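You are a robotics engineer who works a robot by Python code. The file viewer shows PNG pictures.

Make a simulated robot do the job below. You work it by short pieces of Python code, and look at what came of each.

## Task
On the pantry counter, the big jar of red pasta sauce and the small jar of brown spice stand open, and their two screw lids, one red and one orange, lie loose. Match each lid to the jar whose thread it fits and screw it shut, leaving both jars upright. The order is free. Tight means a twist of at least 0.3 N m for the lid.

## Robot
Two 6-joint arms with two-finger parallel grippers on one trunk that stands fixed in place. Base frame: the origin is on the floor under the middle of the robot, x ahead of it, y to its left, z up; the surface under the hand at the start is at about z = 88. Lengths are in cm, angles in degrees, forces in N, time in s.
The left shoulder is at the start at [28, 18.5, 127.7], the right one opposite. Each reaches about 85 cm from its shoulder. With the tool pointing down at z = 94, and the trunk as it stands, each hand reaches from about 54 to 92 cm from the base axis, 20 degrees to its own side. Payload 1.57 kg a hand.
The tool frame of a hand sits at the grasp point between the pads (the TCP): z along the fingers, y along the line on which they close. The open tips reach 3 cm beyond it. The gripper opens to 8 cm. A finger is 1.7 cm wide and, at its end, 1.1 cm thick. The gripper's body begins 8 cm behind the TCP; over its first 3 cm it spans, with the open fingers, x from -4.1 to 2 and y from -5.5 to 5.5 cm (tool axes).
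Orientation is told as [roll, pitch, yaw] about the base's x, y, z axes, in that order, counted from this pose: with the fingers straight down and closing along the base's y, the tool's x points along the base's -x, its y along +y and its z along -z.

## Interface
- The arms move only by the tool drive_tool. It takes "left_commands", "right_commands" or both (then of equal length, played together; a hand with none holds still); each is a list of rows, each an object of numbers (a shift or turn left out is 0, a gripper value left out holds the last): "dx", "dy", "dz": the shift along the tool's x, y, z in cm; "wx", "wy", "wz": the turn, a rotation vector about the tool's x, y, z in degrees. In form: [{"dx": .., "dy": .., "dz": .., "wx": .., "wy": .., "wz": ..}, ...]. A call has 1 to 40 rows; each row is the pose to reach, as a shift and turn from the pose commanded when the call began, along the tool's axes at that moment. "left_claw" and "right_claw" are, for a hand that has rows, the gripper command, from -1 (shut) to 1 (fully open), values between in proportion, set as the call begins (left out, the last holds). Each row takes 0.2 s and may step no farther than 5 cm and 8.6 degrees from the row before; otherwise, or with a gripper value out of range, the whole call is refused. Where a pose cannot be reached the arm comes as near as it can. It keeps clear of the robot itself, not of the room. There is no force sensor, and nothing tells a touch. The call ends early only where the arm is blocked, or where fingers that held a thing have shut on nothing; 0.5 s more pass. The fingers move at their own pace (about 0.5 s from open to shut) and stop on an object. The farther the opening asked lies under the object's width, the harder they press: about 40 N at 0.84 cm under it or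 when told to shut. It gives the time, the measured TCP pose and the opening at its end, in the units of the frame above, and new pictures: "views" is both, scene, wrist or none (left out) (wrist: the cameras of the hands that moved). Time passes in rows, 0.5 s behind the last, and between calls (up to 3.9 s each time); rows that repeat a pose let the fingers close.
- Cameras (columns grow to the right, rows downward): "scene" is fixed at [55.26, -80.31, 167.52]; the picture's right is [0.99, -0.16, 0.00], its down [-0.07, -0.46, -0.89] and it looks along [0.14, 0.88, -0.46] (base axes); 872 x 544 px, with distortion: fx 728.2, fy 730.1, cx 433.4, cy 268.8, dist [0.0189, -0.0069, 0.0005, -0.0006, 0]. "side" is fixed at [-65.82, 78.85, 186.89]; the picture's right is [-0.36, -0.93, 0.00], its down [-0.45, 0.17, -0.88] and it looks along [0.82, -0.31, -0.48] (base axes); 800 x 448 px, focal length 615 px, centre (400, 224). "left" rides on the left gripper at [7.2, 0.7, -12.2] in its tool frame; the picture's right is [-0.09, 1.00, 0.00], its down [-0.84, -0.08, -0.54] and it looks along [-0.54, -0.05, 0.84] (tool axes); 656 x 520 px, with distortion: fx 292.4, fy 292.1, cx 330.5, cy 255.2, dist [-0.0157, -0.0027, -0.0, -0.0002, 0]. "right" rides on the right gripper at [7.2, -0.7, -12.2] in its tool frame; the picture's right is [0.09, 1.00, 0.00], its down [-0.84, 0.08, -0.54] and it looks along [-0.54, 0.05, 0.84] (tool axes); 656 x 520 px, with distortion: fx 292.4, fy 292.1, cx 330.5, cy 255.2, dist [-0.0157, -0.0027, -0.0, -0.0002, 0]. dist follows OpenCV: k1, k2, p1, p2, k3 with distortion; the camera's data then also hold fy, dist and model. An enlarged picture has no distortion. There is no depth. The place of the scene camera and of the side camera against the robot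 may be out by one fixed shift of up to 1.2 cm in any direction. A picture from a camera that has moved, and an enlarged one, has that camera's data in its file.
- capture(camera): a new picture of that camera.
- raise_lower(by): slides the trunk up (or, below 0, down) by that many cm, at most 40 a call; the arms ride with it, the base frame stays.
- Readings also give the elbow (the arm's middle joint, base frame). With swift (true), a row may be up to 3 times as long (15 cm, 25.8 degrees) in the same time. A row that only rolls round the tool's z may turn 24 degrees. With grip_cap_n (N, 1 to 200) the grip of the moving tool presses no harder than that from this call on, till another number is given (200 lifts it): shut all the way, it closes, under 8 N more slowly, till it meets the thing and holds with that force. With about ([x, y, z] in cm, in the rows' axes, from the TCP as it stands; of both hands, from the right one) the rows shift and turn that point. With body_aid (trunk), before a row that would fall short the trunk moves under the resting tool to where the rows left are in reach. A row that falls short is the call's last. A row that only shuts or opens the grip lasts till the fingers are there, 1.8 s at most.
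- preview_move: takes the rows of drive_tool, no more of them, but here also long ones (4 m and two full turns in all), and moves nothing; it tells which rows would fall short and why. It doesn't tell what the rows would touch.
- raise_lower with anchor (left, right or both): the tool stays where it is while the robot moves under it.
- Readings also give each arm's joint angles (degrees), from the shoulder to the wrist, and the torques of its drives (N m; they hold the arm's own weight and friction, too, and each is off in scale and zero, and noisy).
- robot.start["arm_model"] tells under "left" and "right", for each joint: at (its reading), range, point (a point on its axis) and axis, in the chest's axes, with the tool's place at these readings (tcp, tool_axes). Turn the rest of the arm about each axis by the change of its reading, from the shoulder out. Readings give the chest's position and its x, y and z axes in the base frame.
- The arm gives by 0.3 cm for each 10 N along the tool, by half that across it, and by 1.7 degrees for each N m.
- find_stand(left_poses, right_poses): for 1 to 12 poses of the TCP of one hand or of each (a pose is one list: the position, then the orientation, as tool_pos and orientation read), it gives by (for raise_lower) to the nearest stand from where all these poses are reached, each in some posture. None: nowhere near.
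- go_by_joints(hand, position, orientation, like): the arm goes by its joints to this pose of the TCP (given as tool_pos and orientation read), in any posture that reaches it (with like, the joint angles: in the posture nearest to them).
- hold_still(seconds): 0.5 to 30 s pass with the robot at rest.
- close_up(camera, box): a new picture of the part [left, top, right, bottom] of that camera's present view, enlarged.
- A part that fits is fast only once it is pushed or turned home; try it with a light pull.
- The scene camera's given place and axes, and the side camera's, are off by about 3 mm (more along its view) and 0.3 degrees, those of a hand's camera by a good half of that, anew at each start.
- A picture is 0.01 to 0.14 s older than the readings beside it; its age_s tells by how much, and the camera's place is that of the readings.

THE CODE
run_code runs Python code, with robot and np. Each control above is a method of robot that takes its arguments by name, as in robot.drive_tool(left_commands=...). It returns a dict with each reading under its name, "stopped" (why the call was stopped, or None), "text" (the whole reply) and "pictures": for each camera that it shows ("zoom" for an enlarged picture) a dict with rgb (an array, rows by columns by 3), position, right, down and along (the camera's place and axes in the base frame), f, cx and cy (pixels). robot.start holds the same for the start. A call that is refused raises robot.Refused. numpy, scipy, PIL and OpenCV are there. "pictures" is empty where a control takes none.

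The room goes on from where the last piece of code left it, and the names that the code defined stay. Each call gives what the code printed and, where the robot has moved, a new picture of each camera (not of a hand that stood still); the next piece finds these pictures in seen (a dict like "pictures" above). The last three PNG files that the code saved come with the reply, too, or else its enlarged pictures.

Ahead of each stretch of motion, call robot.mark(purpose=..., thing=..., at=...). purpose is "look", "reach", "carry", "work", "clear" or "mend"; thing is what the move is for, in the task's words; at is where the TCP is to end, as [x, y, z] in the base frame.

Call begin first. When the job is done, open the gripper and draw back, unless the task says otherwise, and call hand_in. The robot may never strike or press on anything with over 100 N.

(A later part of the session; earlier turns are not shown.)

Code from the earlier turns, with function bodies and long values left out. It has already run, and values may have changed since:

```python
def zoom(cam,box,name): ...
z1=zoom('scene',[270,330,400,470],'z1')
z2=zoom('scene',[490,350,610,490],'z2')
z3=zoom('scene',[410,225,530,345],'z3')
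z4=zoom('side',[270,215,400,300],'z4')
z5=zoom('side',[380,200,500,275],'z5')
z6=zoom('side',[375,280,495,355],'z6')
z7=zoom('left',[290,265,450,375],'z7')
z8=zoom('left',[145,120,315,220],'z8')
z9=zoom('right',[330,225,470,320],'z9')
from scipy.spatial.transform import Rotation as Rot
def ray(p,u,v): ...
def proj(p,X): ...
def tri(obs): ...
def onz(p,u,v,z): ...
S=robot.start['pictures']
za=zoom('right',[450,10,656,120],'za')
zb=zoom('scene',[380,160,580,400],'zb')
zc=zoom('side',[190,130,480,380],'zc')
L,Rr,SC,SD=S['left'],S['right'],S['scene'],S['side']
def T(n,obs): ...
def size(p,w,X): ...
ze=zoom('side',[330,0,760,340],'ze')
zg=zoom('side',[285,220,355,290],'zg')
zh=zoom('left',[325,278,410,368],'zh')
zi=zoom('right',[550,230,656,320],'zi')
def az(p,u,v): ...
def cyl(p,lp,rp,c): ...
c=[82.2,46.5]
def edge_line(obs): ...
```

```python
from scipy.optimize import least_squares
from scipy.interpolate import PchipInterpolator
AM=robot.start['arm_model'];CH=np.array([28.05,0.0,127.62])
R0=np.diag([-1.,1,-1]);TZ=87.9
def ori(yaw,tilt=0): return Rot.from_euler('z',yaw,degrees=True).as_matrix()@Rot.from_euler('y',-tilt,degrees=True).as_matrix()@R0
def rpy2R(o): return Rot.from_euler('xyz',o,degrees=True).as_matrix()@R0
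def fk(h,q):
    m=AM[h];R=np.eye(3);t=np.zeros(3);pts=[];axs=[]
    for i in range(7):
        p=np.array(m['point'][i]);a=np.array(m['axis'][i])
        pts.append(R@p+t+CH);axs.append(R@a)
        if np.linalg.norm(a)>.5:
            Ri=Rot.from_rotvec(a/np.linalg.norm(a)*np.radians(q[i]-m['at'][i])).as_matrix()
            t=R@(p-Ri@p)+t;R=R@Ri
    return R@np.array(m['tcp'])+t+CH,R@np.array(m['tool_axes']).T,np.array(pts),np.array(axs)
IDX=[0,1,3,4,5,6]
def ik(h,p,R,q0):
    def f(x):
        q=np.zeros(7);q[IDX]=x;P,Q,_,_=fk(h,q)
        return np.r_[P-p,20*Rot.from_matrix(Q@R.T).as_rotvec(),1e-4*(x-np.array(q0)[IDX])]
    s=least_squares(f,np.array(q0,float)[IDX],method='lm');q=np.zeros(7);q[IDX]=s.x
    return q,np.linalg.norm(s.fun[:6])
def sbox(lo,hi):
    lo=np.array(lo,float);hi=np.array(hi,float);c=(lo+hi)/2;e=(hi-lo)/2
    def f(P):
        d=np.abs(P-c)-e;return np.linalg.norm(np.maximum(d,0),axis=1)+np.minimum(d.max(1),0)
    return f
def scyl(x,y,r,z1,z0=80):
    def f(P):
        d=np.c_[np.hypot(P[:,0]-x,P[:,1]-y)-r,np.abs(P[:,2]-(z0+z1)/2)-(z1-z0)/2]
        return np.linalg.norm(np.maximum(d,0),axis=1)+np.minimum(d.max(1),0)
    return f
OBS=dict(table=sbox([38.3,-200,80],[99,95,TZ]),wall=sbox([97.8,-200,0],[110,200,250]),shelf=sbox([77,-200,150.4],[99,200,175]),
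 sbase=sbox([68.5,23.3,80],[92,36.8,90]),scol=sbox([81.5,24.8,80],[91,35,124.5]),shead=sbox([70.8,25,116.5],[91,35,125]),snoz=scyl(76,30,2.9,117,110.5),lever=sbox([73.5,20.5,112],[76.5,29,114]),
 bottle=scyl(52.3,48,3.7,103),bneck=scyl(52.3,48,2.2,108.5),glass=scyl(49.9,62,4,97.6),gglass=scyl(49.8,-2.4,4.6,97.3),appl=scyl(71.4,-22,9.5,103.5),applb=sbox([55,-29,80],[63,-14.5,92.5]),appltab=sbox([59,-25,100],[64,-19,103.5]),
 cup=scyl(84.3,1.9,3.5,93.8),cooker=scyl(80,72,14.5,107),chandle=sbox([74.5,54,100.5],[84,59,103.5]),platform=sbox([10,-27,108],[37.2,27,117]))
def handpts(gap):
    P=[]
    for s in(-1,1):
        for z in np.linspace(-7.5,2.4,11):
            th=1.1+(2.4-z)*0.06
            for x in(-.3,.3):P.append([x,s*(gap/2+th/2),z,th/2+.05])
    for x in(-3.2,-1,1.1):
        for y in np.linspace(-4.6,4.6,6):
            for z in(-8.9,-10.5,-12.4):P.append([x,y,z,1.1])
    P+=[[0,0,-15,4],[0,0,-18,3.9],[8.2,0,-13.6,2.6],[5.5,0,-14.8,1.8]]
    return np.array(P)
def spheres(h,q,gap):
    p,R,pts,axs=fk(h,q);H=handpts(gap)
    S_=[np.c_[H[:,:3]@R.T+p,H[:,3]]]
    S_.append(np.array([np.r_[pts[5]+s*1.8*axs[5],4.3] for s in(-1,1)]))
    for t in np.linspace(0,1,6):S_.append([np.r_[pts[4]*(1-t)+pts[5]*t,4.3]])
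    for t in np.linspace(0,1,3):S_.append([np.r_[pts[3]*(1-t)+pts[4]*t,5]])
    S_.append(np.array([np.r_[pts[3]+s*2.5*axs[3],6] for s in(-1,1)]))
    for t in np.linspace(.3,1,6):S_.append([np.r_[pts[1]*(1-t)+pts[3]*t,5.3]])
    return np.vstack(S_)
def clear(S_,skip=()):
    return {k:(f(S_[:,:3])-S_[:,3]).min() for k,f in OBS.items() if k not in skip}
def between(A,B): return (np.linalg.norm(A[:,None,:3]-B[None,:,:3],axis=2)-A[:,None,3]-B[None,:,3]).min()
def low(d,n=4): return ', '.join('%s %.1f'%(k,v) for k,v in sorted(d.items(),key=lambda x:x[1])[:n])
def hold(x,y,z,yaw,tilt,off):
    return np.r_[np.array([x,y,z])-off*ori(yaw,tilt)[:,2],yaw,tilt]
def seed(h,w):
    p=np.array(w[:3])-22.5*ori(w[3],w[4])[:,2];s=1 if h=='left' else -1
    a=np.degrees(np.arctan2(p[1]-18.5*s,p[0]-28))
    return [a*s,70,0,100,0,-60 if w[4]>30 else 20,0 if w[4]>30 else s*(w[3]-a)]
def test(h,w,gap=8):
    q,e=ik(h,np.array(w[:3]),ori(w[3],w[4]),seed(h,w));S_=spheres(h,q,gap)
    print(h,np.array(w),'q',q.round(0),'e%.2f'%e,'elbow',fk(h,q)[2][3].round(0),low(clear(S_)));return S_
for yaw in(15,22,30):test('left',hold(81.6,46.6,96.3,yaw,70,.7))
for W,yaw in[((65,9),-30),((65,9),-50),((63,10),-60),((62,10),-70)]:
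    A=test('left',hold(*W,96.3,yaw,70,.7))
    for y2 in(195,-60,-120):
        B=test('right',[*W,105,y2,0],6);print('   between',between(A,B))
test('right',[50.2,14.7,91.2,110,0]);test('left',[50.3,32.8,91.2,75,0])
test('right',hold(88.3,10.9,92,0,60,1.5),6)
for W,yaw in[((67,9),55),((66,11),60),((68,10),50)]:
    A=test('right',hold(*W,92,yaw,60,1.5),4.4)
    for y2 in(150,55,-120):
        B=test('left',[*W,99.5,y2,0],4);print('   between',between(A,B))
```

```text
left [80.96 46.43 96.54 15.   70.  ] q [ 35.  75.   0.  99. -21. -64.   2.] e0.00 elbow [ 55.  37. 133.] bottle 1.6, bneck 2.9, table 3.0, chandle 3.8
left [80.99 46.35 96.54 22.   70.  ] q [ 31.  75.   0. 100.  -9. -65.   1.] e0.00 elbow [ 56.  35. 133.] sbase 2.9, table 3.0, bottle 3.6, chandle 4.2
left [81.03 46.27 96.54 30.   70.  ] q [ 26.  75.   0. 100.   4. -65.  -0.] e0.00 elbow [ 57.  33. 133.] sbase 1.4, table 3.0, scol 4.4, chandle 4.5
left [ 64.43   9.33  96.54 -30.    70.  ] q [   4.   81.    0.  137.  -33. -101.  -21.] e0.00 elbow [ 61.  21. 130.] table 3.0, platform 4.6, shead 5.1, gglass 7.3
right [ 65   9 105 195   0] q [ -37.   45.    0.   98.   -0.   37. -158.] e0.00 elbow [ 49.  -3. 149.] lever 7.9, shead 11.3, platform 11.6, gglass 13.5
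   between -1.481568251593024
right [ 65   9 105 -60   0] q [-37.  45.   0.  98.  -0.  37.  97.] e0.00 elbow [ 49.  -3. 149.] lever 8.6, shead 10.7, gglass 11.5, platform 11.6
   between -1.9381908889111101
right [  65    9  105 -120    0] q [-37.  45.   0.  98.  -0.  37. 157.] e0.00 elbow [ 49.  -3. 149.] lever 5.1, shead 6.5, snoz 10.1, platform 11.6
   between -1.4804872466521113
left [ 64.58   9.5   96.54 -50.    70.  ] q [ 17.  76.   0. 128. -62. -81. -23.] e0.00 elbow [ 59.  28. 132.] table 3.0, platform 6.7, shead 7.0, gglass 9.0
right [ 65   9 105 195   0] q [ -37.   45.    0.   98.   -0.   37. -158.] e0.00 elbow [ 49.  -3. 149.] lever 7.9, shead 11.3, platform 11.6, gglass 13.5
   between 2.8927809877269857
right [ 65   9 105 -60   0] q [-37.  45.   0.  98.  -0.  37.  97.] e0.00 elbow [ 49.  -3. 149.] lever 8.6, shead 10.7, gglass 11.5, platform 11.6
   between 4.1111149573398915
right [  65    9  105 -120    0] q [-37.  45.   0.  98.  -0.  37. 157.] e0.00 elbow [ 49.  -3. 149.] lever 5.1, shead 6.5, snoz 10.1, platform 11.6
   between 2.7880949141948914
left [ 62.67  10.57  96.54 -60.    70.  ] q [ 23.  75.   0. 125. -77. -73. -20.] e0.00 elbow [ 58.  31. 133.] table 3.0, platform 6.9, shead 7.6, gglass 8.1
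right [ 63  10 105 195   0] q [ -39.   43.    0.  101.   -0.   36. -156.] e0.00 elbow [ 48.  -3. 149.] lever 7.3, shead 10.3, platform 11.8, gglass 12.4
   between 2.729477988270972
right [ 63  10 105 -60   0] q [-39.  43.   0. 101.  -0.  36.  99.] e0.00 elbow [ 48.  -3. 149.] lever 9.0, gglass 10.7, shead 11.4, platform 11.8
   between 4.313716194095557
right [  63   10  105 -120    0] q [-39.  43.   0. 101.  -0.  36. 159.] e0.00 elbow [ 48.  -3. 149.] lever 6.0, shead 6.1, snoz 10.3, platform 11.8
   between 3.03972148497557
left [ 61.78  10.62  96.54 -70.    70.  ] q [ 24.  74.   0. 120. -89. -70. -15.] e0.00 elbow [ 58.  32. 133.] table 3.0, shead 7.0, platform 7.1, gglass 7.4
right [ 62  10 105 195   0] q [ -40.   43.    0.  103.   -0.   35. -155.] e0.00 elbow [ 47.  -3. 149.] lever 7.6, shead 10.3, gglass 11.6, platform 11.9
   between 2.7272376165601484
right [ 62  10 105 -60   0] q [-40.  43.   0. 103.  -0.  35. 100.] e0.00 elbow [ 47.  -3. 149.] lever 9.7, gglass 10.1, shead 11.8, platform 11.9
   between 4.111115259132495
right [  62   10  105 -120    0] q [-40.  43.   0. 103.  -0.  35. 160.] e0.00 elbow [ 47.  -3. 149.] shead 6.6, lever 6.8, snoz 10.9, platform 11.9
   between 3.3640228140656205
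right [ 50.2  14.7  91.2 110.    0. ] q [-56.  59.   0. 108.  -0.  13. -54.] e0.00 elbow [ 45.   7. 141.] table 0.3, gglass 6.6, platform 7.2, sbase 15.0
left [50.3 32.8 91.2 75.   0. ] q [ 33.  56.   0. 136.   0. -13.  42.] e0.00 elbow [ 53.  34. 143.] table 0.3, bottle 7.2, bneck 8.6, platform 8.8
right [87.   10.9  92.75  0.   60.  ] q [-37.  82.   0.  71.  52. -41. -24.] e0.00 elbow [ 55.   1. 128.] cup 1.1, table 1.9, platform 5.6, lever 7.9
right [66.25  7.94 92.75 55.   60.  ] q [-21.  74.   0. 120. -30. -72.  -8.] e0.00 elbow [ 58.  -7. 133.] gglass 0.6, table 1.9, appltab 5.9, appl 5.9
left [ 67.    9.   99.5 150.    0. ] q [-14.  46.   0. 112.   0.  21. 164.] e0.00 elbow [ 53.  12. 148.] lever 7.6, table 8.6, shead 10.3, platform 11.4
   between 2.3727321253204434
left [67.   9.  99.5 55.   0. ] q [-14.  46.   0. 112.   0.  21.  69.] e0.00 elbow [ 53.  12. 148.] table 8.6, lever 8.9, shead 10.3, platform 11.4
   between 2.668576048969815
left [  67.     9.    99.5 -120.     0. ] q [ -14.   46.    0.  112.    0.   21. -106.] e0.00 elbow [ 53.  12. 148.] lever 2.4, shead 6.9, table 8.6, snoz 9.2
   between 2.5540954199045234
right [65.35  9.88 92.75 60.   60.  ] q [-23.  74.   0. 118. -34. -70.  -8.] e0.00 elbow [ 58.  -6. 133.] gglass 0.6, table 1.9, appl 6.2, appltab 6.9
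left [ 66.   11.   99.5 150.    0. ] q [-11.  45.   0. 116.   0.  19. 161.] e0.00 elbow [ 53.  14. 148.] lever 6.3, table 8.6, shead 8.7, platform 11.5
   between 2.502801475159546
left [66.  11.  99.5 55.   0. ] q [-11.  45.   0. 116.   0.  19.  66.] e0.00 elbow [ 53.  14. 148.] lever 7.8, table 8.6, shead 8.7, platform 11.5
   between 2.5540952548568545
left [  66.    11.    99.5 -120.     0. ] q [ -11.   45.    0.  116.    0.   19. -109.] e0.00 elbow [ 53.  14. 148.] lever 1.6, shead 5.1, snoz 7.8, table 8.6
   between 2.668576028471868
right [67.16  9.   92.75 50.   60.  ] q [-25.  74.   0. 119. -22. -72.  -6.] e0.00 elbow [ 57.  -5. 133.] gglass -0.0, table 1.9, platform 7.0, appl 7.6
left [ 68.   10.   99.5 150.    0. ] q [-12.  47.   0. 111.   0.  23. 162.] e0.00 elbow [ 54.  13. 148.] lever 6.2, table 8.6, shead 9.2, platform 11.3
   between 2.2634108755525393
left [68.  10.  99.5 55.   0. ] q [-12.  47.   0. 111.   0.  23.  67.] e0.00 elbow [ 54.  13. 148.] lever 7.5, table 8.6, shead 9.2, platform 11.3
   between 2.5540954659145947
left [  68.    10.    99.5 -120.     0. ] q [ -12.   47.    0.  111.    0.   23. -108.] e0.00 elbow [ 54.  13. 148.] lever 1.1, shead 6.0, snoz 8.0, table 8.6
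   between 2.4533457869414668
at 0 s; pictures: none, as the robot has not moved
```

```python
res=[]
for x in(64,66,68,70,72):
  for y in(2,4,6,8,10):
    Bs=[]
    for y2 in(150,55,-30,-90,-120):
        w=[x,y,99.5,y2,0];q,e=ik('left',np.array(w[:3]),ori(y2),seed('left',w));Bs.append(spheres('left',q,4))
    B=np.vstack(Bs);cb=clear(B,['table'])
    for yaw in(50,60,70,80):
        w=hold(x,y,92,yaw,60,1.5);q,e=ik('right',w[:3],ori(yaw,60),seed('right',w));A=spheres('right',q,4.4);ca=clear(A,['table'])
        res.append((min(min(ca.values()),min(cb.values())),x,y,yaw,low(ca,2),low(cb,1),round(between(A,B),1)))
for r in sorted(res,reverse=True)[:6]:print(r)

CMD={'left':np.array([44.01,42.26,127.62,0,0.]),'right':np.array([60.31,-8.17,125.88,0.2,0.])}
LAST=robot.start
def path(h,wps,n):
    "smooth path through waypoints [x,y,z,yaw,tilt], eased at both ends"
    W=np.vstack([CMD[h]]+[np.array(w,float) for w in wps])
    d=np.diff(W,axis=0);seg=np.maximum(np.linalg.norm(d[:,:3],axis=1)/3.,np.hypot(d[:,3],d[:,4])/8.)+1e-3
    s=np.r_[0,np.cumsum(seg)]/seg.sum()
    k=np.arange(n)+.5;v=np.minimum(1,np.minimum(k,n-k)/min(2.5,n/2));u=np.cumsum(v)/v.sum()
    return PchipInterpolator(s,W)(np.clip(u,0,1))
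def rows(h,P):
    p0=CMD[h][:3];Ra=ori(*CMD[h][3:]);out=[]
    for w in P:
        d=Ra.T@(w[:3]-p0);r=Rot.from_matrix(Ra.T@ori(*w[3:])).as_rotvec(degrees=True)
        out.append(dict(zip(['dx','dy','dz','wx','wy','wz'],map(float,np.r_[d,r]))))
    return out
def check(PP,gaps={'left':8,'right':8},load={},every=2):
    q={h:np.array(LAST[h+'_joint angles']) for h in CMD};n=len(next(iter(PP.values())))
    for h,P in PP.items():
        W=np.vstack([CMD[h],P]);d=np.diff(W,axis=0);print(h,'max step',np.linalg.norm(d[:,:3],axis=1).max().round(2),np.hypot(d[:,3],d[:,4]).max().round(2))
    for i in range(n):
        sp={};t=''
        for h in CMD:
            if h in PP:
                w=PP[h][i];q[h],e=ik(h,w[:3],ori(*w[3:]),q[h])
            sp[h]=spheres(h,q[h],gaps[h])
            if h in PP:
                S2=sp[h]
                if h in load:
                    off,r,z0,z1_=load[h];c=w[:3]+off*ori(*w[3:])[:,2]
                    S2=np.vstack([S2]+[[c[0]+r*np.cos(a),c[1]+r*np.sin(a),c[2]+z,0] for a in np.arange(0,6.28,.4) for z in np.linspace(z0,z1_,8)])
                t+=' %s %s q%s %s%s |'%(h[0],w.round(0),q[h][IDX].round(0),'ERR ' if e>.1 else '',low(clear(S2),2))
        if i%every==0 or i==n-1:print(i,t,'arms %.1f'%between(sp['left'],sp['right']))
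    try:print(robot.preview_move(**{h+'_commands':rows(h,P) for h,P in PP.items()})['text'])
    except robot.Refused as e:print('refused',e)
def run(PP,quiet=False,**kw):
    global LAST
    r=robot.drive_tool(**{h+'_commands':rows(h,P) for h,P in PP.items()},**kw);LAST=r
    for h,P in PP.items():CMD[h]=np.array(P[-1])
    if r['stopped']:print('STOPPED',r['text'])
    if not quiet:
        for h in CMD:print(h,'cmd',CMD[h],'pos',r[h+'_tool_pos'],r[h+'_orientation'],'gap',r[h+'_finger_gap'],'\n   q',r[h+'_joint angles'],'tq',r[h+'_joint torques'])
        print('t',r['time_s'],'chest',r['chest position'])
    return r
GB=hold(81.6,46.65,96.3,21,70,.7)
preB=GB+np.array([-6.5*np.cos(np.radians(21)),-6.5*np.sin(np.radians(21)),5,0,0])
PP={'left':path('left',[[60,42.5,118,10,38],preB],18),'right':path('right',[[52,10,109,75,0],[50.2,14.7,97,112,0]],18)}
check(PP,every=1)
```

```text
(np.float64(3.1125079045510966), 70, 6, 50, 'gglass 3.1, appl 3.5', 'lever 4.6', np.float64(2.0))
(np.float64(2.492364974860882), 68, 8, 60, 'gglass 2.5, appl 2.7', 'lever 3.0', np.float64(2.1))
(np.float64(2.3651911038451447), 70, 8, 50, 'gglass 2.4, appl 4.8', 'lever 2.8', np.float64(2.0))
(np.float64(2.2073298126197964), 66, 10, 70, 'appl 2.2, gglass 2.2', 'lever 2.2', np.float64(2.3))
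(np.float64(1.9856746815117816), 72, 6, 50, 'appl 2.0, appltab 3.6', 'lever 3.9', np.float64(2.0))
(np.float64(1.9541189897251647), 72, 8, 50, 'appl 3.4, gglass 3.6', 'lever 2.0', np.float64(2.0))
left max step 2.7 6.02
right max step 2.72 7.17
0  l [ 45.  42. 127.   0.   1.] q[ 56.  -4. 122.   1.  61. -56.] platform 14.5, bneck 16.8 | r [ 60.  -8. 126.   2.   0.] q[-19.   6. 115.  -0.  59.  17.] shelf 12.2, platform 15.0 | arms 20.3
1  l [ 46.  42. 127.   1.   5.] q[ 56.  -3. 123.   5.  57. -57.] platform 15.1, bneck 15.7 | r [ 59.  -6. 125.   6.   0.] q[-21.   6. 116.  -0.  58.  15.] shelf 12.9, platform 15.0 | arms 20.2
2  l [ 48.  42. 126.   3.  11.] q[ 56.  -2. 125.  11.  51. -59.] bneck 14.1, platform 15.2 | r [ 58.  -4. 124.  13.   0.] q[-25.   7. 118.  -0.  55.  12.] shelf 14.0, platform 15.0 | arms 20.1
3  l [ 51.  42. 124.   4.  16.] q[ 55.  -1. 128.  18.  44. -63.] bneck 12.8, platform 15.2 | r [ 57.  -2. 122.  20.   0.] q[-29.   8. 119.  -0.  53.   9.] platform 14.9, shelf 15.2 | arms 20.0
4  l [ 53.  42. 123.   5.  22.] q[ 54.   1. 130.  27.  37. -69.] bneck 11.5, platform 15.2 | r [ 57.  -0. 121.  27.   0.] q[-33.  10. 120.  -0.  50.   5.] platform 14.8, shelf 16.5 | arms 19.9
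5  l [ 55.  42. 122.   7.  27.] q[ 53.   4. 133.  40.  31. -79.] bneck 10.2, shead 13.4 | r [ 56.   2. 119.  35.   0.] q[-36.  12. 121.  -0.  47.   2.] platform 14.7, shelf 17.8 | arms 19.7
6  l [ 57.  42. 120.   8.  32.] q[ 52.   7. 135.  58.  25. -95.] bneck 9.3, shead 11.1 | r [ 55.   3. 118.  42.   0.] q[-39.  15. 121.  -0.  44.  -3.] platform 13.7, gglass 17.6 | arms 19.2
7  l [ 59.  42. 118.  10.  37.] q[  50.   11.  137.   83.   23. -117.] bneck 8.9, shead 9.0 | r [ 54.   5. 116.  49.   0.] q[-42.  18. 121.  -0.  41.  -7.] platform 12.5, gglass 16.0 | arms 17.6
8  l [ 61.  43. 117.  11.  41.] q[  48.   16.  138.  108.   25. -140.] shead 7.1, bneck 9.1 | r [ 53.   7. 114.  56.   0.] q[-45.  21. 121.  -0.  38. -12.] platform 11.4, gglass 14.5 | arms 15.9
9  l [ 63.  43. 115.  12.  45.] q[  47.   21.  139.  127.   30. -157.] shead 5.9, bneck 9.3 | r [ 53.   8. 112.  63.   0.] q[-47.  24. 121.  -0.  36. -16.] platform 10.4, gglass 13.2 | arms 14.4
10  l [ 65.  43. 113.  14.  49.] q[  45.   27.  138.  140.   38. -168.] shead 5.5, bneck 7.7 | r [ 52.   9. 110.  70.   0.] q[-49.  27. 120.  -0.  33. -22.] platform 9.5, gglass 12.2 | arms 13.1
11  l [ 67.  43. 112.  15.  53.] q[  43.   33.  137.  148.   45. -174.] shead 5.4, bneck 5.7 | r [ 52.  10. 108.  78.   0.] q[-51.  30. 119.  -0.  30. -27.] platform 8.8, gglass 11.6 | arms 11.9
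12  l [ 69.  43. 110.  16.  57.] q[  41.   40.  135.  154.   53. -178.] bneck 4.7, shead 5.5 | r [ 51.  11. 106.  85.   0.] q[-52.  34. 118.  -0.  28. -33.] platform 8.4, gglass 11.1 | arms 10.9
13  l [ 70.  43. 108.  17.  61.] q[  39.   47.  132.  159.   60. -180.] shead 4.5, bottle 4.8 | r [ 51.  12. 104.  92.   0.] q[-53.  38. 117.  -0.  25. -38.] platform 8.0, gglass 10.4 | arms 10.0
14  l [ 72.  44. 105.  19.  64.] q[  37.   53.  129.  162.   66. -181.] bottle 4.4, shead 4.8 | r [ 51.  13. 102.  99.   0.] q[-55.  42. 115.  -0.  22. -44.] platform 7.3, gglass 10.1 | arms 9.3
15  l [ 74.  44. 103.  20.  68.] q[  35.   60.  124.  165.   71. -181.] bneck 3.9, chandle 4.5 | r [ 50.  14.  99. 106.   0.] q[-56.  46. 114.  -0.  20. -51.] platform 6.8, table 8.1 | arms 8.3
16  l [ 75.  44. 102.  21.  69.] q[  34.   63.  121.  167.   73. -181.] bneck 3.6, chandle 4.3 | r [ 50.  15.  98. 111.   0.] q[-56.  49. 112.  -0.  19. -54.] platform 6.5, table 6.6 | arms 7.6
17  l [ 75.  44. 102.  21.  70.] q[  34.   65.  120.  168.   74. -181.] bneck 3.6, chandle 4.2 | r [ 50.  15.  97. 112.   0.] q[-56.  50. 112.  -0.  18. -56.] table 6.1, platform 6.4 | arms 7.4
left hand would fall short: row 13, 14, 15, 16, 17, 18 (row 13: joint 6 at its end (1 is at the shoulder); short by 2.7 cm and 4.0 degrees; another posture of the arm reaches the last pose; with body_aid the robot looks for a place from which the rows are in reach)
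at 0 s; pictures: scene, side
```

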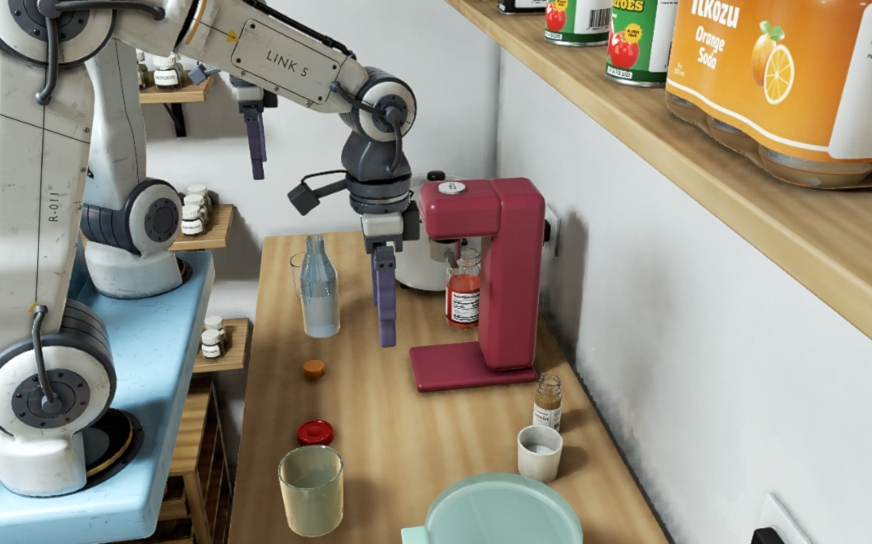

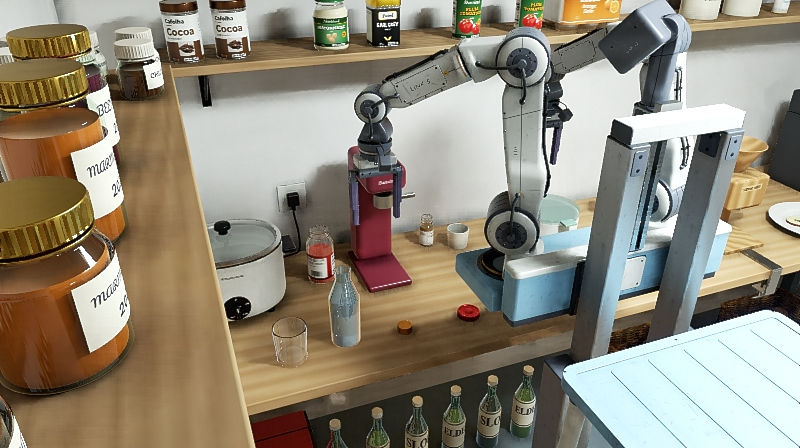

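```python
def ori(yaw,tilt=0,roll=0): return Rot.from_euler('xyz',[roll,-tilt,yaw],degrees=True).as_matrix()@R0
def six(w):
    w=np.array(w,float);return np.r_[w,np.zeros(6-len(w))]
for h in CMD:CMD[h]=six(CMD[h])
def ease(n,e=2.5):
    k=np.arange(n)+.5;v=np.minimum(1,np.minimum(k,n-k)/min(e,n/2));return np.clip(np.cumsum(v)/v.sum(),0,1)
def path(h,wps,n,start=None):
    W=np.vstack([CMD[h] if start is None else six(start)]+[six(w) for w in wps])
    d=np.diff(W,axis=0);seg=np.maximum(np.linalg.norm(d[:,:3],axis=1)/3.,np.linalg.norm(d[:,3:],axis=1)/8.)+1e-3
    s=np.r_[0,np.cumsum(seg)]/seg.sum()
    return PchipInterpolator(s,W)(ease(n))
def q2w(h,q):
    p,R,_,_=fk(h,q);r,pi,y=Rot.from_matrix(R@R0.T).as_euler('xyz',degrees=True);return np.r_[p,y,-pi,r]
def jpath(h,qs,n,end):
    Q=np.vstack([LAST[h+'_joint angles']]+list(qs));seg=np.linalg.norm(np.diff(Q,axis=0),axis=1);s=np.r_[0,np.cumsum(seg)]/seg.sum();u=ease(n)
    P=np.array([q2w(h,q) for q in np.vstack([Q[0],PchipInterpolator(s,Q)(u)])])
    P[:,3]=np.degrees(np.unwrap(np.radians(P[:,3])))
    e0=CMD[h]-P[0];e1=six(end)-P[-1]
    k=np.round(e1[3]/360)*360;P[:,3]+=k;e1[3]-=k;e0[3]=(e0[3]+180)%360-180
    return P[1:]+np.outer(1-u,e0)+np.outer(u,e1)
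def sol(h,w): return ik(h,np.array(w[:3]),ori(*w[3:]),seed(h,w))[0]
qB=sol('left',preB);print(qB)
PP={'left':jpath('left',[[40,27,0,133,-6,-8,-25],qB],18,preB),'right':path('right',[[52,10,109,75,0],[50.2,14.7,97,112,0]],18)}
check(PP,every=1)
# does the arm end in the wanted posture? a further roll either way is only possible there
for s in(-1,1):
    rr=rows('left',PP['left']);Ra=ori(*CMD['left'][3:]);r=Rot.from_matrix(Ra.T@ori(*preB[3:])@Rot.from_euler('z',s*60,degrees=True).as_matrix()).as_rotvec(degrees=True)
    rr.append(dict(rr[-1],wx=r[0],wy=r[1],wz=r[2]));print(robot.preview_move(left_commands=rr))
```

```text
[ 33.57  64.56   0.   119.72 -12.27 -74.17  -0.97]
left max step 3.5 7.66
right max step 2.72 7.17
0  l [ 44.  42. 127.   0.   0.   0.] q[ 56.  -3. 123.  -0.  60. -55.] platform 14.4, bneck 16.5 | r [ 60.  -8. 126.   2.   0.   0.] q[-19.   6. 115.  -0.  59.  17.] shelf 12.2, platform 15.0 | arms 20.5
1  l [ 46.  43. 125.   1.   1.   2.] q[ 54.  -1. 124.  -1.  55. -53.] bneck 14.5, platform 14.5 | r [ 59.  -6. 125.   6.   0.   0.] q[-21.   6. 116.  -0.  58.  15.] shelf 12.9, platform 15.0 | arms 21.0
2  l [ 47.  44. 122.   2.   2.   4.] q[ 52.   2. 127.  -1.  46. -49.] bneck 11.5, platform 15.1 | r [ 58.  -4. 124.  13.   0.   0.] q[-25.   7. 118.  -0.  55.  12.] shelf 14.0, platform 15.0 | arms 21.8
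3  l [ 49.  44. 120.   3.   5.   7.] q[ 49.   6. 129.  -2.  37. -44.] bneck 8.8, bottle 14.0 | r [ 57.  -2. 122.  20.   0.   0.] q[-29.   8. 119.  -0.  53.   9.] platform 14.9, shelf 15.2 | arms 22.4
4  l [ 52.  44. 117.   4.   7.   9.] q[ 47.  10. 130.  -3.  29. -41.] bneck 6.5, bottle 11.3 | r [ 57.  -0. 121.  27.   0.   0.] q[-33.  10. 120.  -0.  50.   5.] platform 14.8, shelf 16.5 | arms 21.9
5  l [ 54.  45. 115.   4.  11.  11.] q[ 45.  14. 131.  -4.  20. -37.] bneck 4.5, bottle 9.1 | r [ 56.   2. 119.  35.   0.   0.] q[-36.  12. 121.  -0.  47.   2.] platform 14.7, shelf 17.8 | arms 20.2
6  l [ 56.  45. 113.   5.  14.  12.] q[ 43.  18. 132.  -4.  11. -33.] bneck 2.9, bottle 7.5 | r [ 55.   3. 118.  42.   0.   0.] q[-39.  15. 121.  -0.  44.  -3.] platform 13.7, gglass 17.6 | arms 18.2
7  l [ 58.  45. 111.   5.  19.  14.] q[ 42.  22. 133.  -5.   2. -30.] bneck 3.2, bottle 6.6 | r [ 54.   5. 116.  49.   0.   0.] q[-42.  18. 121.  -0.  41.  -7.] platform 12.5, gglass 16.0 | arms 16.3
8  l [ 60.  45. 110.   6.  23.  14.] q[ 40.  26. 133.  -6.  -6. -26.] bneck 4.3, bottle 6.1 | r [ 53.   7. 114.  56.   0.   0.] q[-45.  21. 121.  -0.  38. -12.] platform 11.4, gglass 14.5 | arms 14.7
9  l [ 62.  45. 108.   6.  28.  15.] q[ 39.  31. 133.  -7. -15. -22.] bneck 5.1, bottle 6.6 | r [ 53.   8. 112.  63.   0.   0.] q[-47.  24. 121.  -0.  36. -16.] platform 10.4, gglass 13.2 | arms 13.2
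10  l [ 64.  45. 107.   7.  33.  15.] q[ 38.  35. 132.  -7. -24. -19.] bneck 4.9, shead 7.0 | r [ 52.   9. 110.  70.   0.   0.] q[-49.  27. 120.  -0.  33. -22.] platform 9.5, gglass 12.2 | arms 11.9
11  l [ 66.  45. 105.   7.  39.  15.] q[ 37.  40. 131.  -8. -33. -15.] bneck 3.7, bottle 6.1 | r [ 52.  10. 108.  78.   0.   0.] q[-51.  30. 119.  -0.  30. -27.] platform 8.8, gglass 11.6 | arms 10.9
12  l [ 69.  45. 104.   8.  45.  14.] q[ 36.  45. 129.  -9. -41. -12.] bneck 3.9, bottle 4.4 | r [ 51.  11. 106.  85.   0.   0.] q[-52.  34. 118.  -0.  28. -33.] platform 8.4, gglass 11.1 | arms 9.9
13  l [ 71.  45. 104.  10.  52.  13.] q[ 35.  50. 127. -10. -50.  -9.] bottle 3.6, bneck 4.6 | r [ 51.  12. 104.  92.   0.   0.] q[-53.  38. 117.  -0.  25. -38.] platform 8.0, gglass 10.4 | arms 9.3
14  l [ 72.  45. 103.  12.  58.  10.] q[ 34.  55. 125. -11. -59.  -6.] chandle 4.0, bottle 4.1 | r [ 51.  13. 102.  99.   0.   0.] q[-55.  42. 115.  -0.  22. -44.] platform 7.3, gglass 10.1 | arms 8.8
15  l [ 74.  44. 102.  16.  65.   6.] q[ 34.  60. 122. -12. -67.  -3.] bneck 4.0, chandle 4.0 | r [ 50.  14.  99. 106.   0.   0.] q[-56.  46. 114.  -0.  20. -51.] platform 6.8, table 8.1 | arms 8.0
16  l [ 75.  44. 102.  19.  69.   2.] q[ 34.  63. 120. -12. -72.  -2.] bneck 3.6, chandle 4.2 | r [ 50.  15.  98. 111.   0.   0.] q[-56.  49. 112.  -0.  19. -54.] platform 6.5, table 6.6 | arms 7.5
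17  l [ 75.  44. 102.  21.  70.   0.] q[ 34.  65. 120. -12. -74.  -1.] bneck 3.6, chandle 4.2 | r [ 50.  15.  97. 112.   0.   0.] q[-56.  50. 112.  -0.  18. -56.] table 6.1, platform 6.4 | arms 7.4
every row is in reach
{'stopped': None, 'text': 'every row is in reach', 'every row is in reach': '', 'pictures': {}}
{'stopped': None, 'text': 'every row is in reach', 'every row is in reach': '', 'pictures': {}}
at 0 s; pictures: scene, side
```

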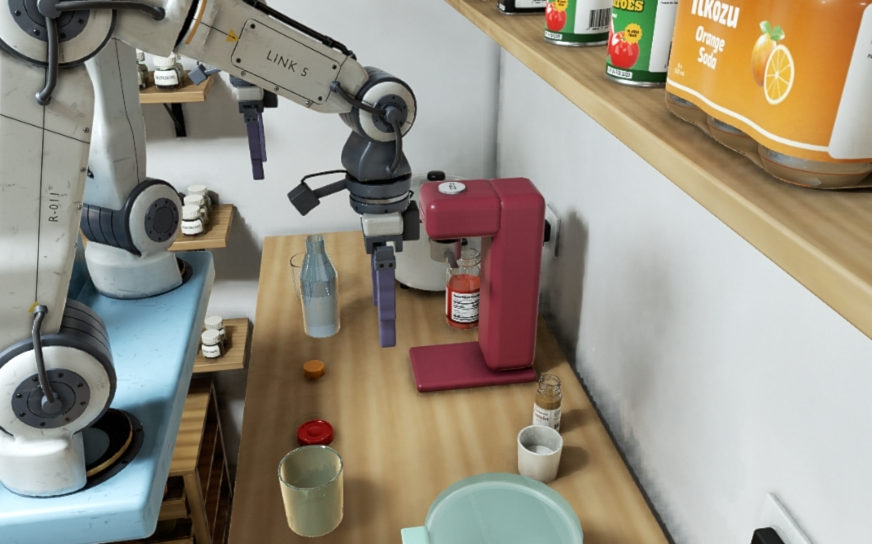

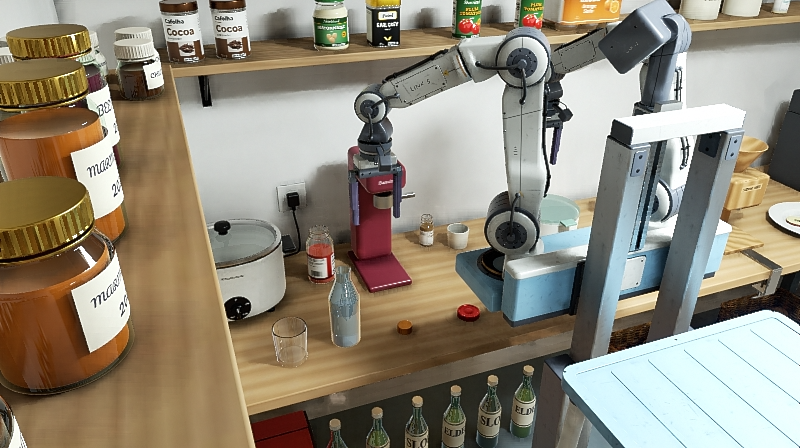

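```python
PP={'left':jpath('left',[[38,26,0,130.5,-6,-7,-23],qB],19,preB),'right':path('right',[[52,10,109,75,0],[50.2,14.7,97,112,0]],19)}
check(PP,every=2)
pv=robot.preview_move(**{h+'_commands':rows(h,P) for h,P in PP.items()})['text']
if pv=='every row is in reach':
    robot.mark(purpose='reach',thing='big jar of pasta sauce (left hand) and red lid (right hand)',at=[float(x) for x in GB[:3]])
    run(PP)
```

```text
left max step 3.31 6.78
right max step 2.56 6.74
0  l [ 44.  42. 127.   0.   0.   1.] q[ 56.  -3. 122.  -0.  60. -55.] platform 14.4, bneck 16.6 | r [ 60.  -8. 126.   2.   0.   0.] q[-19.   6. 115.  -0.  59.  17.] shelf 12.2, platform 15.0 | arms 20.4
2  l [ 48.  44. 123.   2.   3.   5.] q[ 51.   2. 125.  -1.  47. -48.] bneck 12.4, platform 15.2 | r [ 59.  -4. 124.  12.   0.   0.] q[-25.   7. 117.  -0.  56.  12.] shelf 13.9, platform 15.0 | arms 21.5
4  l [ 53.  45. 119.   3.   8.   9.] q[ 46.   8. 128.  -3.  31. -40.] bneck 8.3, bottle 12.9 | r [ 57.  -1. 121.  26.   0.   0.] q[-32.  10. 120.  -0.  50.   6.] platform 14.9, shelf 16.2 | arms 21.6
6  l [ 57.  45. 115.   4.  15.  13.] q[ 42.  16. 130.  -4.  15. -32.] bneck 5.5, bottle 9.8 | r [ 55.   3. 118.  39.   0.   0.] q[-38.  14. 121.  -0.  45.  -1.] platform 14.2, gglass 18.1 | arms 18.7
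8  l [ 62.  45. 112.   5.  24.  15.] q[ 39.  23. 130.  -6.  -1. -25.] bneck 6.7, shead 8.3 | r [ 54.   6. 115.  53.   0.   0.] q[-43.  19. 121.  -0.  40.  -9.] platform 11.9, gglass 15.2 | arms 15.2
10  l [ 65.  45. 109.   6.  33.  16.] q[ 37.  32. 130.  -7. -18. -19.] shead 5.9, bneck 6.3 | r [ 53.   8. 111.  66.   0.   0.] q[-48.  25. 121.  -0.  34. -19.] platform 10.1, gglass 12.8 | arms 12.5
12  l [ 69.  45. 106.   8.  43.  15.] q[ 35.  41. 128.  -9. -34. -13.] bneck 3.9, shead 4.3 | r [ 52.  11. 108.  80.   0.   0.] q[-51.  31. 119.  -0.  29. -29.] platform 8.7, gglass 11.4 | arms 10.5
14  l [ 72.  45. 104.  10.  54.  12.] q[ 34.  50. 126. -10. -51.  -8.] chandle 3.8, bottle 4.2 | r [ 51.  13. 104.  93.   0.   0.] q[-54.  39. 117.  -0.  25. -39.] platform 7.9, gglass 10.4 | arms 9.2
16  l [ 74.  44. 102.  16.  66.   5.] q[ 34.  60. 122. -12. -68.  -3.] chandle 4.0, bneck 4.0 | r [ 50.  14.  99. 107.   0.   0.] q[-56.  47. 113.  -0.  20. -51.] platform 6.7, table 8.0 | arms 7.9
18  l [ 75.  44. 102.  21.  70.   0.] q[ 34.  65. 120. -12. -74.  -1.] bneck 3.6, chandle 4.2 | r [ 50.  15.  97. 112.   0.   0.] q[-56.  50. 112.  -0.  18. -56.] table 6.1, platform 6.4 | arms 7.4
every row is in reach
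left cmd [ 74.92  44.08 101.54  21.    70.     0.  ] pos [74.81, 44.16, 101.74] [0.4, -69.9, 20.6] gap 8.02 
   q [33.7, 64.2, 0.0, 120.1, -12.4, -74.1, -1.1] tq [0.05, -15.13, -0.05, -0.93, 0.01, -1.08, -0.02]
right cmd [ 50.2  14.7  97.  112.    0.    0. ] pos [50.3, 14.62, 97.02] [-0.1, 0.2, 111.7] gap 8.04 
   q [-56.1, 50.1, 0.0, 111.4, -0.5, 18.6, -55.1] tq [-0.01, -12.6, 0.13, -2.19, 0.07, -0.08, 0.03]
t 4.3 chest [27.95, 0.03, 127.67]
at 4 s; pictures: scene, right, left, side
```

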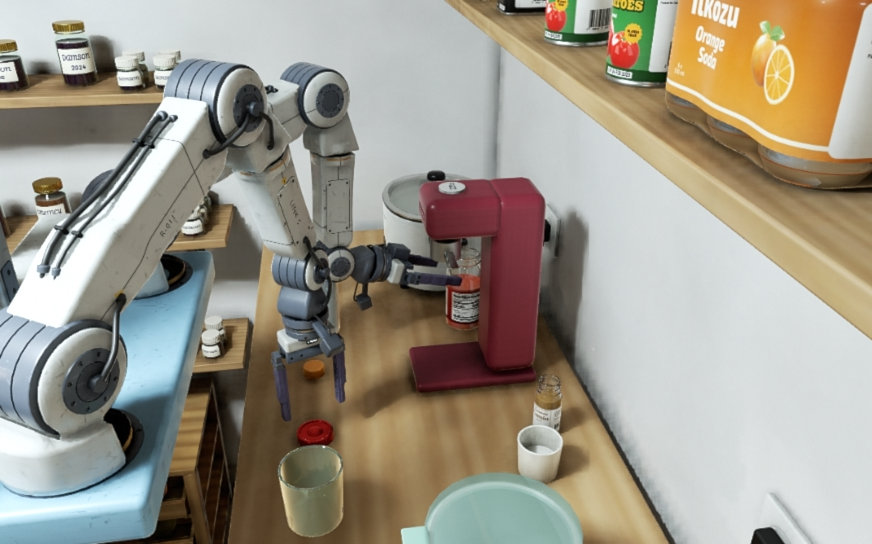

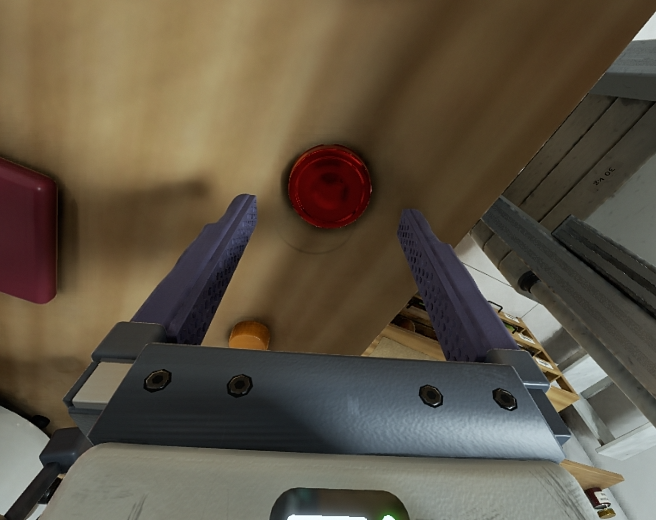

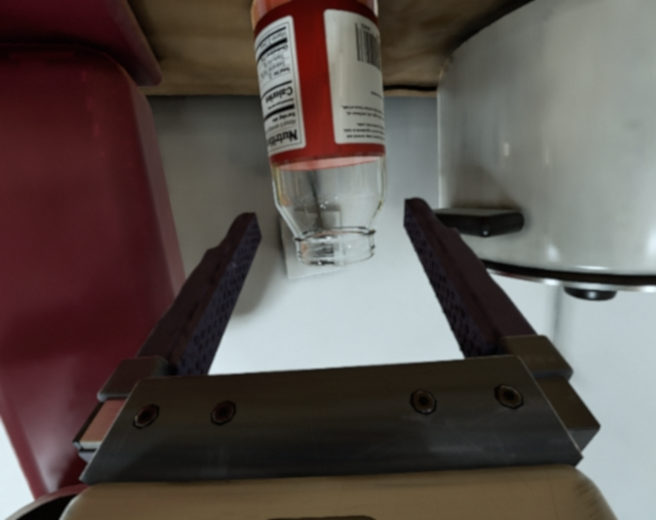

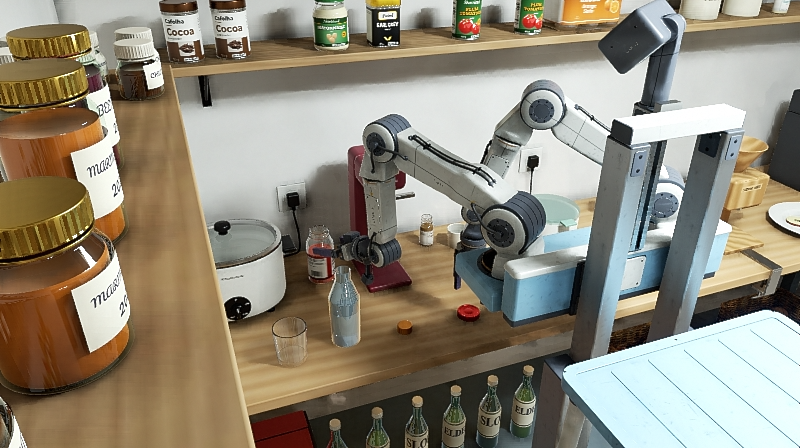

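```python
V1=dict(seen);ST1=LAST
a1=zoom('left',[215,95,445,280],'a1')
a2=zoom('right',[220,110,440,280],'a2')
a3=zoom('scene',[255,365,375,455],'a3')
def pose(h,r=None):
    r=r or LAST;return np.array(r[h+'_tool_pos']),rpy2R(r[h+'_orientation'])
for h,p in(('left',a1),('right',a2),('right',a3)):
    P,R=pose(h)
    print(h,[(x,y,proj(p,P+R@[x,y,3])[0].round(0)) for y in(-4.01,4.01) for x in(-.85,0,.85)])
```

```text
a1 (521, 656, 3) {'position': array([61.55, 39.72, 99.11]), 'right': array([-0.33,  0.94,  0.09]), 'down': array([-0.18, -0.15,  0.97]), 'along': array([0.93, 0.3 , 0.22]), 'f': 816.5, 'cx': 329.2, 'cy': 451.4, 'age_s': 0.047}
a2 (521, 656, 3) {'position': array([ 53.52,   8.43, 109.16]), 'right': array([-0.89, -0.45,  0.  ]), 'down': array([-0.38,  0.75,  0.54]), 'along': array([-0.25,  0.48, -0.84]), 'f': 866.2, 'cx': 329.3, 'cy': 440.3, 'age_s': 0.031}
a3 (545, 872, 3) {'position': array([ 55.26, -80.31, 167.52]), 'right': array([ 0.99, -0.16,  0.  ]), 'down': array([-0.07, -0.46, -0.89]), 'along': array([ 0.14,  0.88, -0.46]), 'f': 4426.1, 'cx': 1154.1, 'cy': -582.0, 'age_s': 0.097}
left [(-0.85, -4.01, array([149., 400.])), (0, -4.01, array([140., 365.])), (0.85, -4.01, array([131., 327.])), (-0.85, 4.01, array([528., 370.])), (0, 4.01, array([530., 332.])), (0.85, 4.01, array([532., 293.]))]
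right [(-0.85, -4.01, array([121., 342.])), (0, -4.01, array([120., 302.])), (0.85, -4.01, array([118., 259.])), (-0.85, 4.01, array([529., 376.])), (0, 4.01, array([539., 337.])), (0.85, 4.01, array([549., 296.]))]
right [(-0.85, -4.01, array([535., 188.])), (0, -4.01, array([548., 205.])), (0.85, -4.01, array([560., 222.])), (-0.85, 4.01, array([251., 286.])), (0, 4.01, array([262., 304.])), (0.85, 4.01, array([274., 322.]))]
at 4 s; pictures: a1.png, a2.png, a3.png
```

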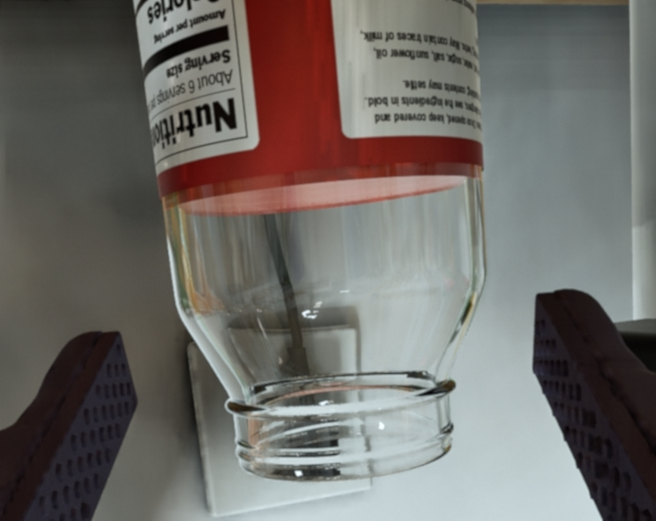

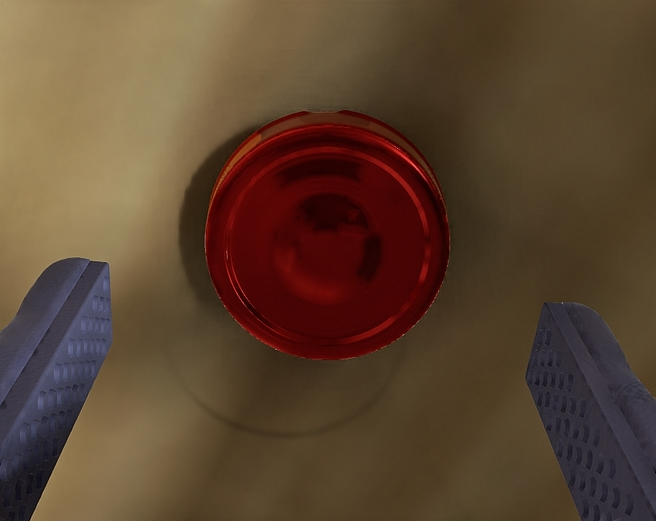

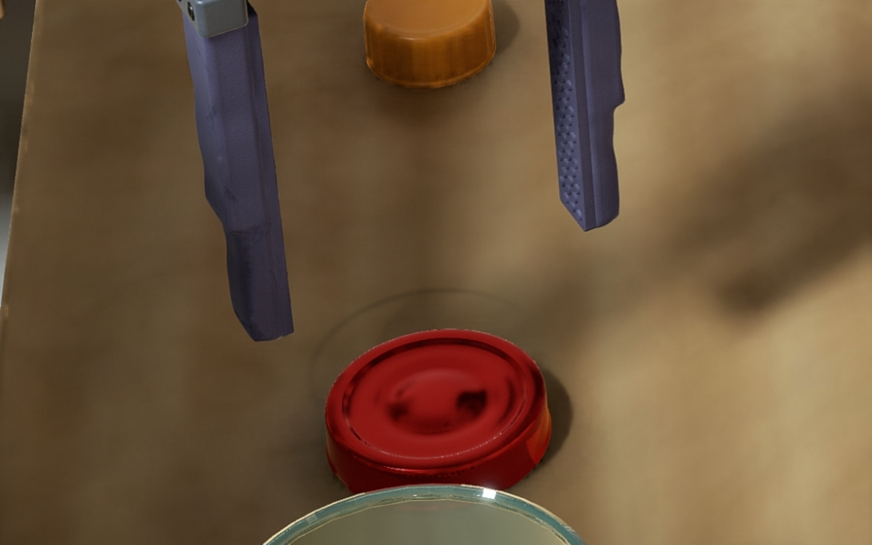

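```python
ST0=robot.start
CAMS=['scene','side','left','right']
def corr(p,cam,c):
    "picture with its camera corrected: c = shift and turn in the camera's own axes"
    M=np.c_[p['right'],p['down'],p['along']];U,_,Vt=np.linalg.svd(M);M=U@Vt
    M2=M@Rot.from_rotvec(c[3:],degrees=True).as_matrix();q=dict(p)
    q.update(position=np.array(p['position'])+M@c[:3],right=M2[:,0],down=M2[:,1],along=M2[:,2]);return q
PT=[('orange','scene',z1,353,139,2),('orange','side',z6,220,265,2),('orange','left',z8,521,252,2),('orange','right',za,526,289,2),
('red','scene',z1,359,392,2),('red','side',z6,600,183,2),('red','left',z8,131,285,2),('red','right',za,153,244,2),('red','right',a2,328,241,2),
('spice','scene',z2,435,118,2),('spice','side',z5,321,98,2),('spice','right',z9,414,403,4),
('big','scene',z3,428,130,5),('big','side',z4,315,78,2),('big','left',z7,338,381,3),('big','left',a1,346,456,3),
('cup','scene',z2,398,351,2),('cup','side',z5,509,171,2),('cup','right',z9,195,242,2)]
TIP=[('left',a1,'left',ST1,(-.85,-1),138,402),('left',a1,'left',ST1,(.85,-1),120,332),('left',a1,'left',ST1,(-.85,1),532,371),('left',a1,'left',ST1,(.85,1),536,294),
('right',a2,'right',ST1,(-.85,-1),113,342),('right',a2,'right',ST1,(.85,-1),108,263),('right',a2,'right',ST1,(-.85,1),526,378),('right',a2,'right',ST1,(.85,1),544,303),
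('scene',a3,'right',ST1,(-.85,-1),561,200),('scene',a3,'right',ST1,(.85,-1),585,231),('scene',a3,'right',ST1,(.85,1),294,333)]
SCR={'left':[(146,415.5),(223,412.5),(423.5,402),(509,397)],'right':[(157.5,380.5),(239.5,385),(430.5,396),(505,399)]}
SIL=[('big','side',zg,[(314,205),(326,350)],[(489,195),(486,150)]),('big','left',zh,[(216,115),(227,260)],[(412,100),(439,225)]),('big','right',zi,[(120,245),(268,370)],[(320,100),(505,222)]),
('big','left',a1,[(133,10),(160,190)],[(477,10),(483,160)]),('spice','scene',z2,[(375,205),(368,285)],[(481,218),(471,305)]),('spice','side',z5,[(279,180),(277,255)],[(362,180),(359,255)])]
OB={'orange':[50.3,32.8,89.5],'red':[50.2,14.7,89.4],'spice':[88.3,11,97.7],'big':[81.8,46.6,103.3],'cup':[84.3,1.9,93.6]}
def unpack(x):
    C={c:x[6*i:6*i+6] for i,c in enumerate(CAMS)};O={k:x[24+3*i:27+3*i] for i,k in enumerate(OB)};return C,O,x[24+3*len(OB):]
def resid(x):
    C,O,e=unpack(x);r=[];sh=e[:3];rad={'big':e[3],'spice':e[4]};pad=e[5];sx,sz,y1,y2=e[6:10]
    for c in CAMS:
        if c in('scene','side'):
            M=np.c_[S[c]['right'],S[c]['down'],S[c]['along']];r+=list((C[c][:3]-M.T@sh)/[.25,.25,.5])+list(C[c][3:]/.25)
        else:r+=list(C[c][:3]/[.15,.15,.25])+list(C[c][3:]/.17)
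    r+=list(sh/.6)+[(pad-.08)/.05]
    for n,c,p,u,v,s in PT:
        q=corr(p,c,C[c]);s=np.hypot(s,.05*p['f']/np.linalg.norm(O[n]-q['position']));r+=list((proj(q,O[n])[0]-[u,v])/s)
    for c,p,h,st,(tx,sy),u,v in TIP:
        P,R=pose(h,st);r+=list((proj(corr(p,c,C[c]),P+R@[tx,sy*(st[h+'_finger_gap']/2+pad),3])[0]-[u,v])/3.)
    for h in SCR:
        P,R=pose(h,ST1);q=corr(V1[h],h,C[h])
        for y,uv in zip((-y2,-y1,y1,y2),SCR[h]):r+=list((proj(q,P+R@[sx,y,sz])[0]-uv)/1.5)
    for n,c,p,l,rr in SIL:
        q=corr(p,c,C[c])
        for uv in l+rr:
            o,d=ray(q,*uv);d2=d[:2]/np.linalg.norm(d[:2]);w=O[n][:2]-o[:2];r.append((abs(d2[0]*w[1]-d2[1]*w[0])-rad[n])/(.04+.001*min(60,np.linalg.norm(w))))
    return np.array(r)
x0=np.r_[np.zeros(24),np.concatenate(list(OB.values())),0,0,0,3.85,2.18,.08,1.9,-9,1.9,3.5]
s=least_squares(resid,x0);CC,OO,ee=unpack(s.x);XS=s.x
sd=np.sqrt(np.diag(np.linalg.inv(s.jac.T@s.jac)))
print('rms',np.sqrt((s.fun**2).mean()),np.abs(s.fun).max());print(CC);print(OO);print(unpack(sd)[1]);print(ee)
q=corr(a1,'left',CC['left']);m=cyl(q,*SIL[3][3:],OO['big'])
P,R=pose('left');print('jar in left tool',R.T@(np.r_[OO['big'][:2],96.3]-P))
q=corr(a2,'right',CC['right'])
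for z in(89.2,89.4,89.6):
    E=np.array([onz(q,u,v,z)[:2] for u,v in[(205,245),(451,245),(328,360),(240,327),(414,327),(328,126)]])
    k=np.linalg.lstsq(np.c_[2*E,np.ones(len(E))],(E**2).sum(1),rcond=None)[0];print(z,k[:2],2*np.sqrt(k[2]+k[:2]@k[:2]))
# lid's lower edge
for zz in(87.6,87.8,88,88.2):print(zz,np.linalg.norm(onz(q,328,110,zz)[:2]-OO['red'][:2]),np.linalg.norm(onz(corr(z6,'side',CC['side']),600,250,zz)[:2]-OO['red'][:2]),np.linalg.norm(onz(corr(z6,'side',CC['side']),220,328,zz)[:2]-OO['orange'][:2]),np.linalg.norm(onz(corr(z1,'scene',CC['scene']),355,192,zz)[:2]-OO['orange'][:2]))
```

```text
rms 0.5204461399030011 1.8823464522850182
{'scene': array([-0.43, -0.05, -0.12,  0.14, -0.09, -0.09]), 'side': array([ 0.16,  0.13, -0.64, -0.05,  0.07, -0.07]), 'left': array([ 0.06, -0.07,  0.35,  0.15, -0.04,  0.01]), 'right': array([ 0.14, -0.1 , -0.11, -0.32, -0.06, -0.12])}
{'orange': array([50.16, 32.92, 89.69]), 'red': array([50.16, 14.83, 89.27]), 'spice': array([87.9 , 10.9 , 98.02]), 'big': array([ 81.24,  46.58, 103.75]), 'cup': array([83.95,  1.89, 93.96])}
{'orange': array([0.07, 0.08, 0.11]), 'red': array([0.05, 0.06, 0.1 ]), 'spice': array([0.13, 0.09, 0.14]), 'big': array([0.1 , 0.05, 0.09]), 'cup': array([0.14, 0.09, 0.16])}
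[-0.42  0.01  0.09  3.82  2.18  0.07  1.99 -8.93  1.83  3.34]
az [8.17 8.41] [29.9  29.85] diam 7.68 centre [81.24 46.59]
jar in left tool [ 2.75 -0.05  8.32]
89.2 [50.09 15.  ] 5.901696094394003
89.4 [50.12 14.94] 5.842669593618385
89.6 [50.15 14.87] 5.7836430928430875
87.6 2.746117721831351 2.6482620342509287 1.5993794741857252 1.4380766101579316
87.8 2.788931839066474 2.9100321975467898 1.8481608146594102 1.7158458031517911
88 2.8317461197450897 3.171874644519005 2.096952993731683 1.994161959567175
88.2 2.874560556564112 3.433772839225913 2.3457525627567057 2.272824154891231
at 4 s; pictures: none, as the robot has not moved
```

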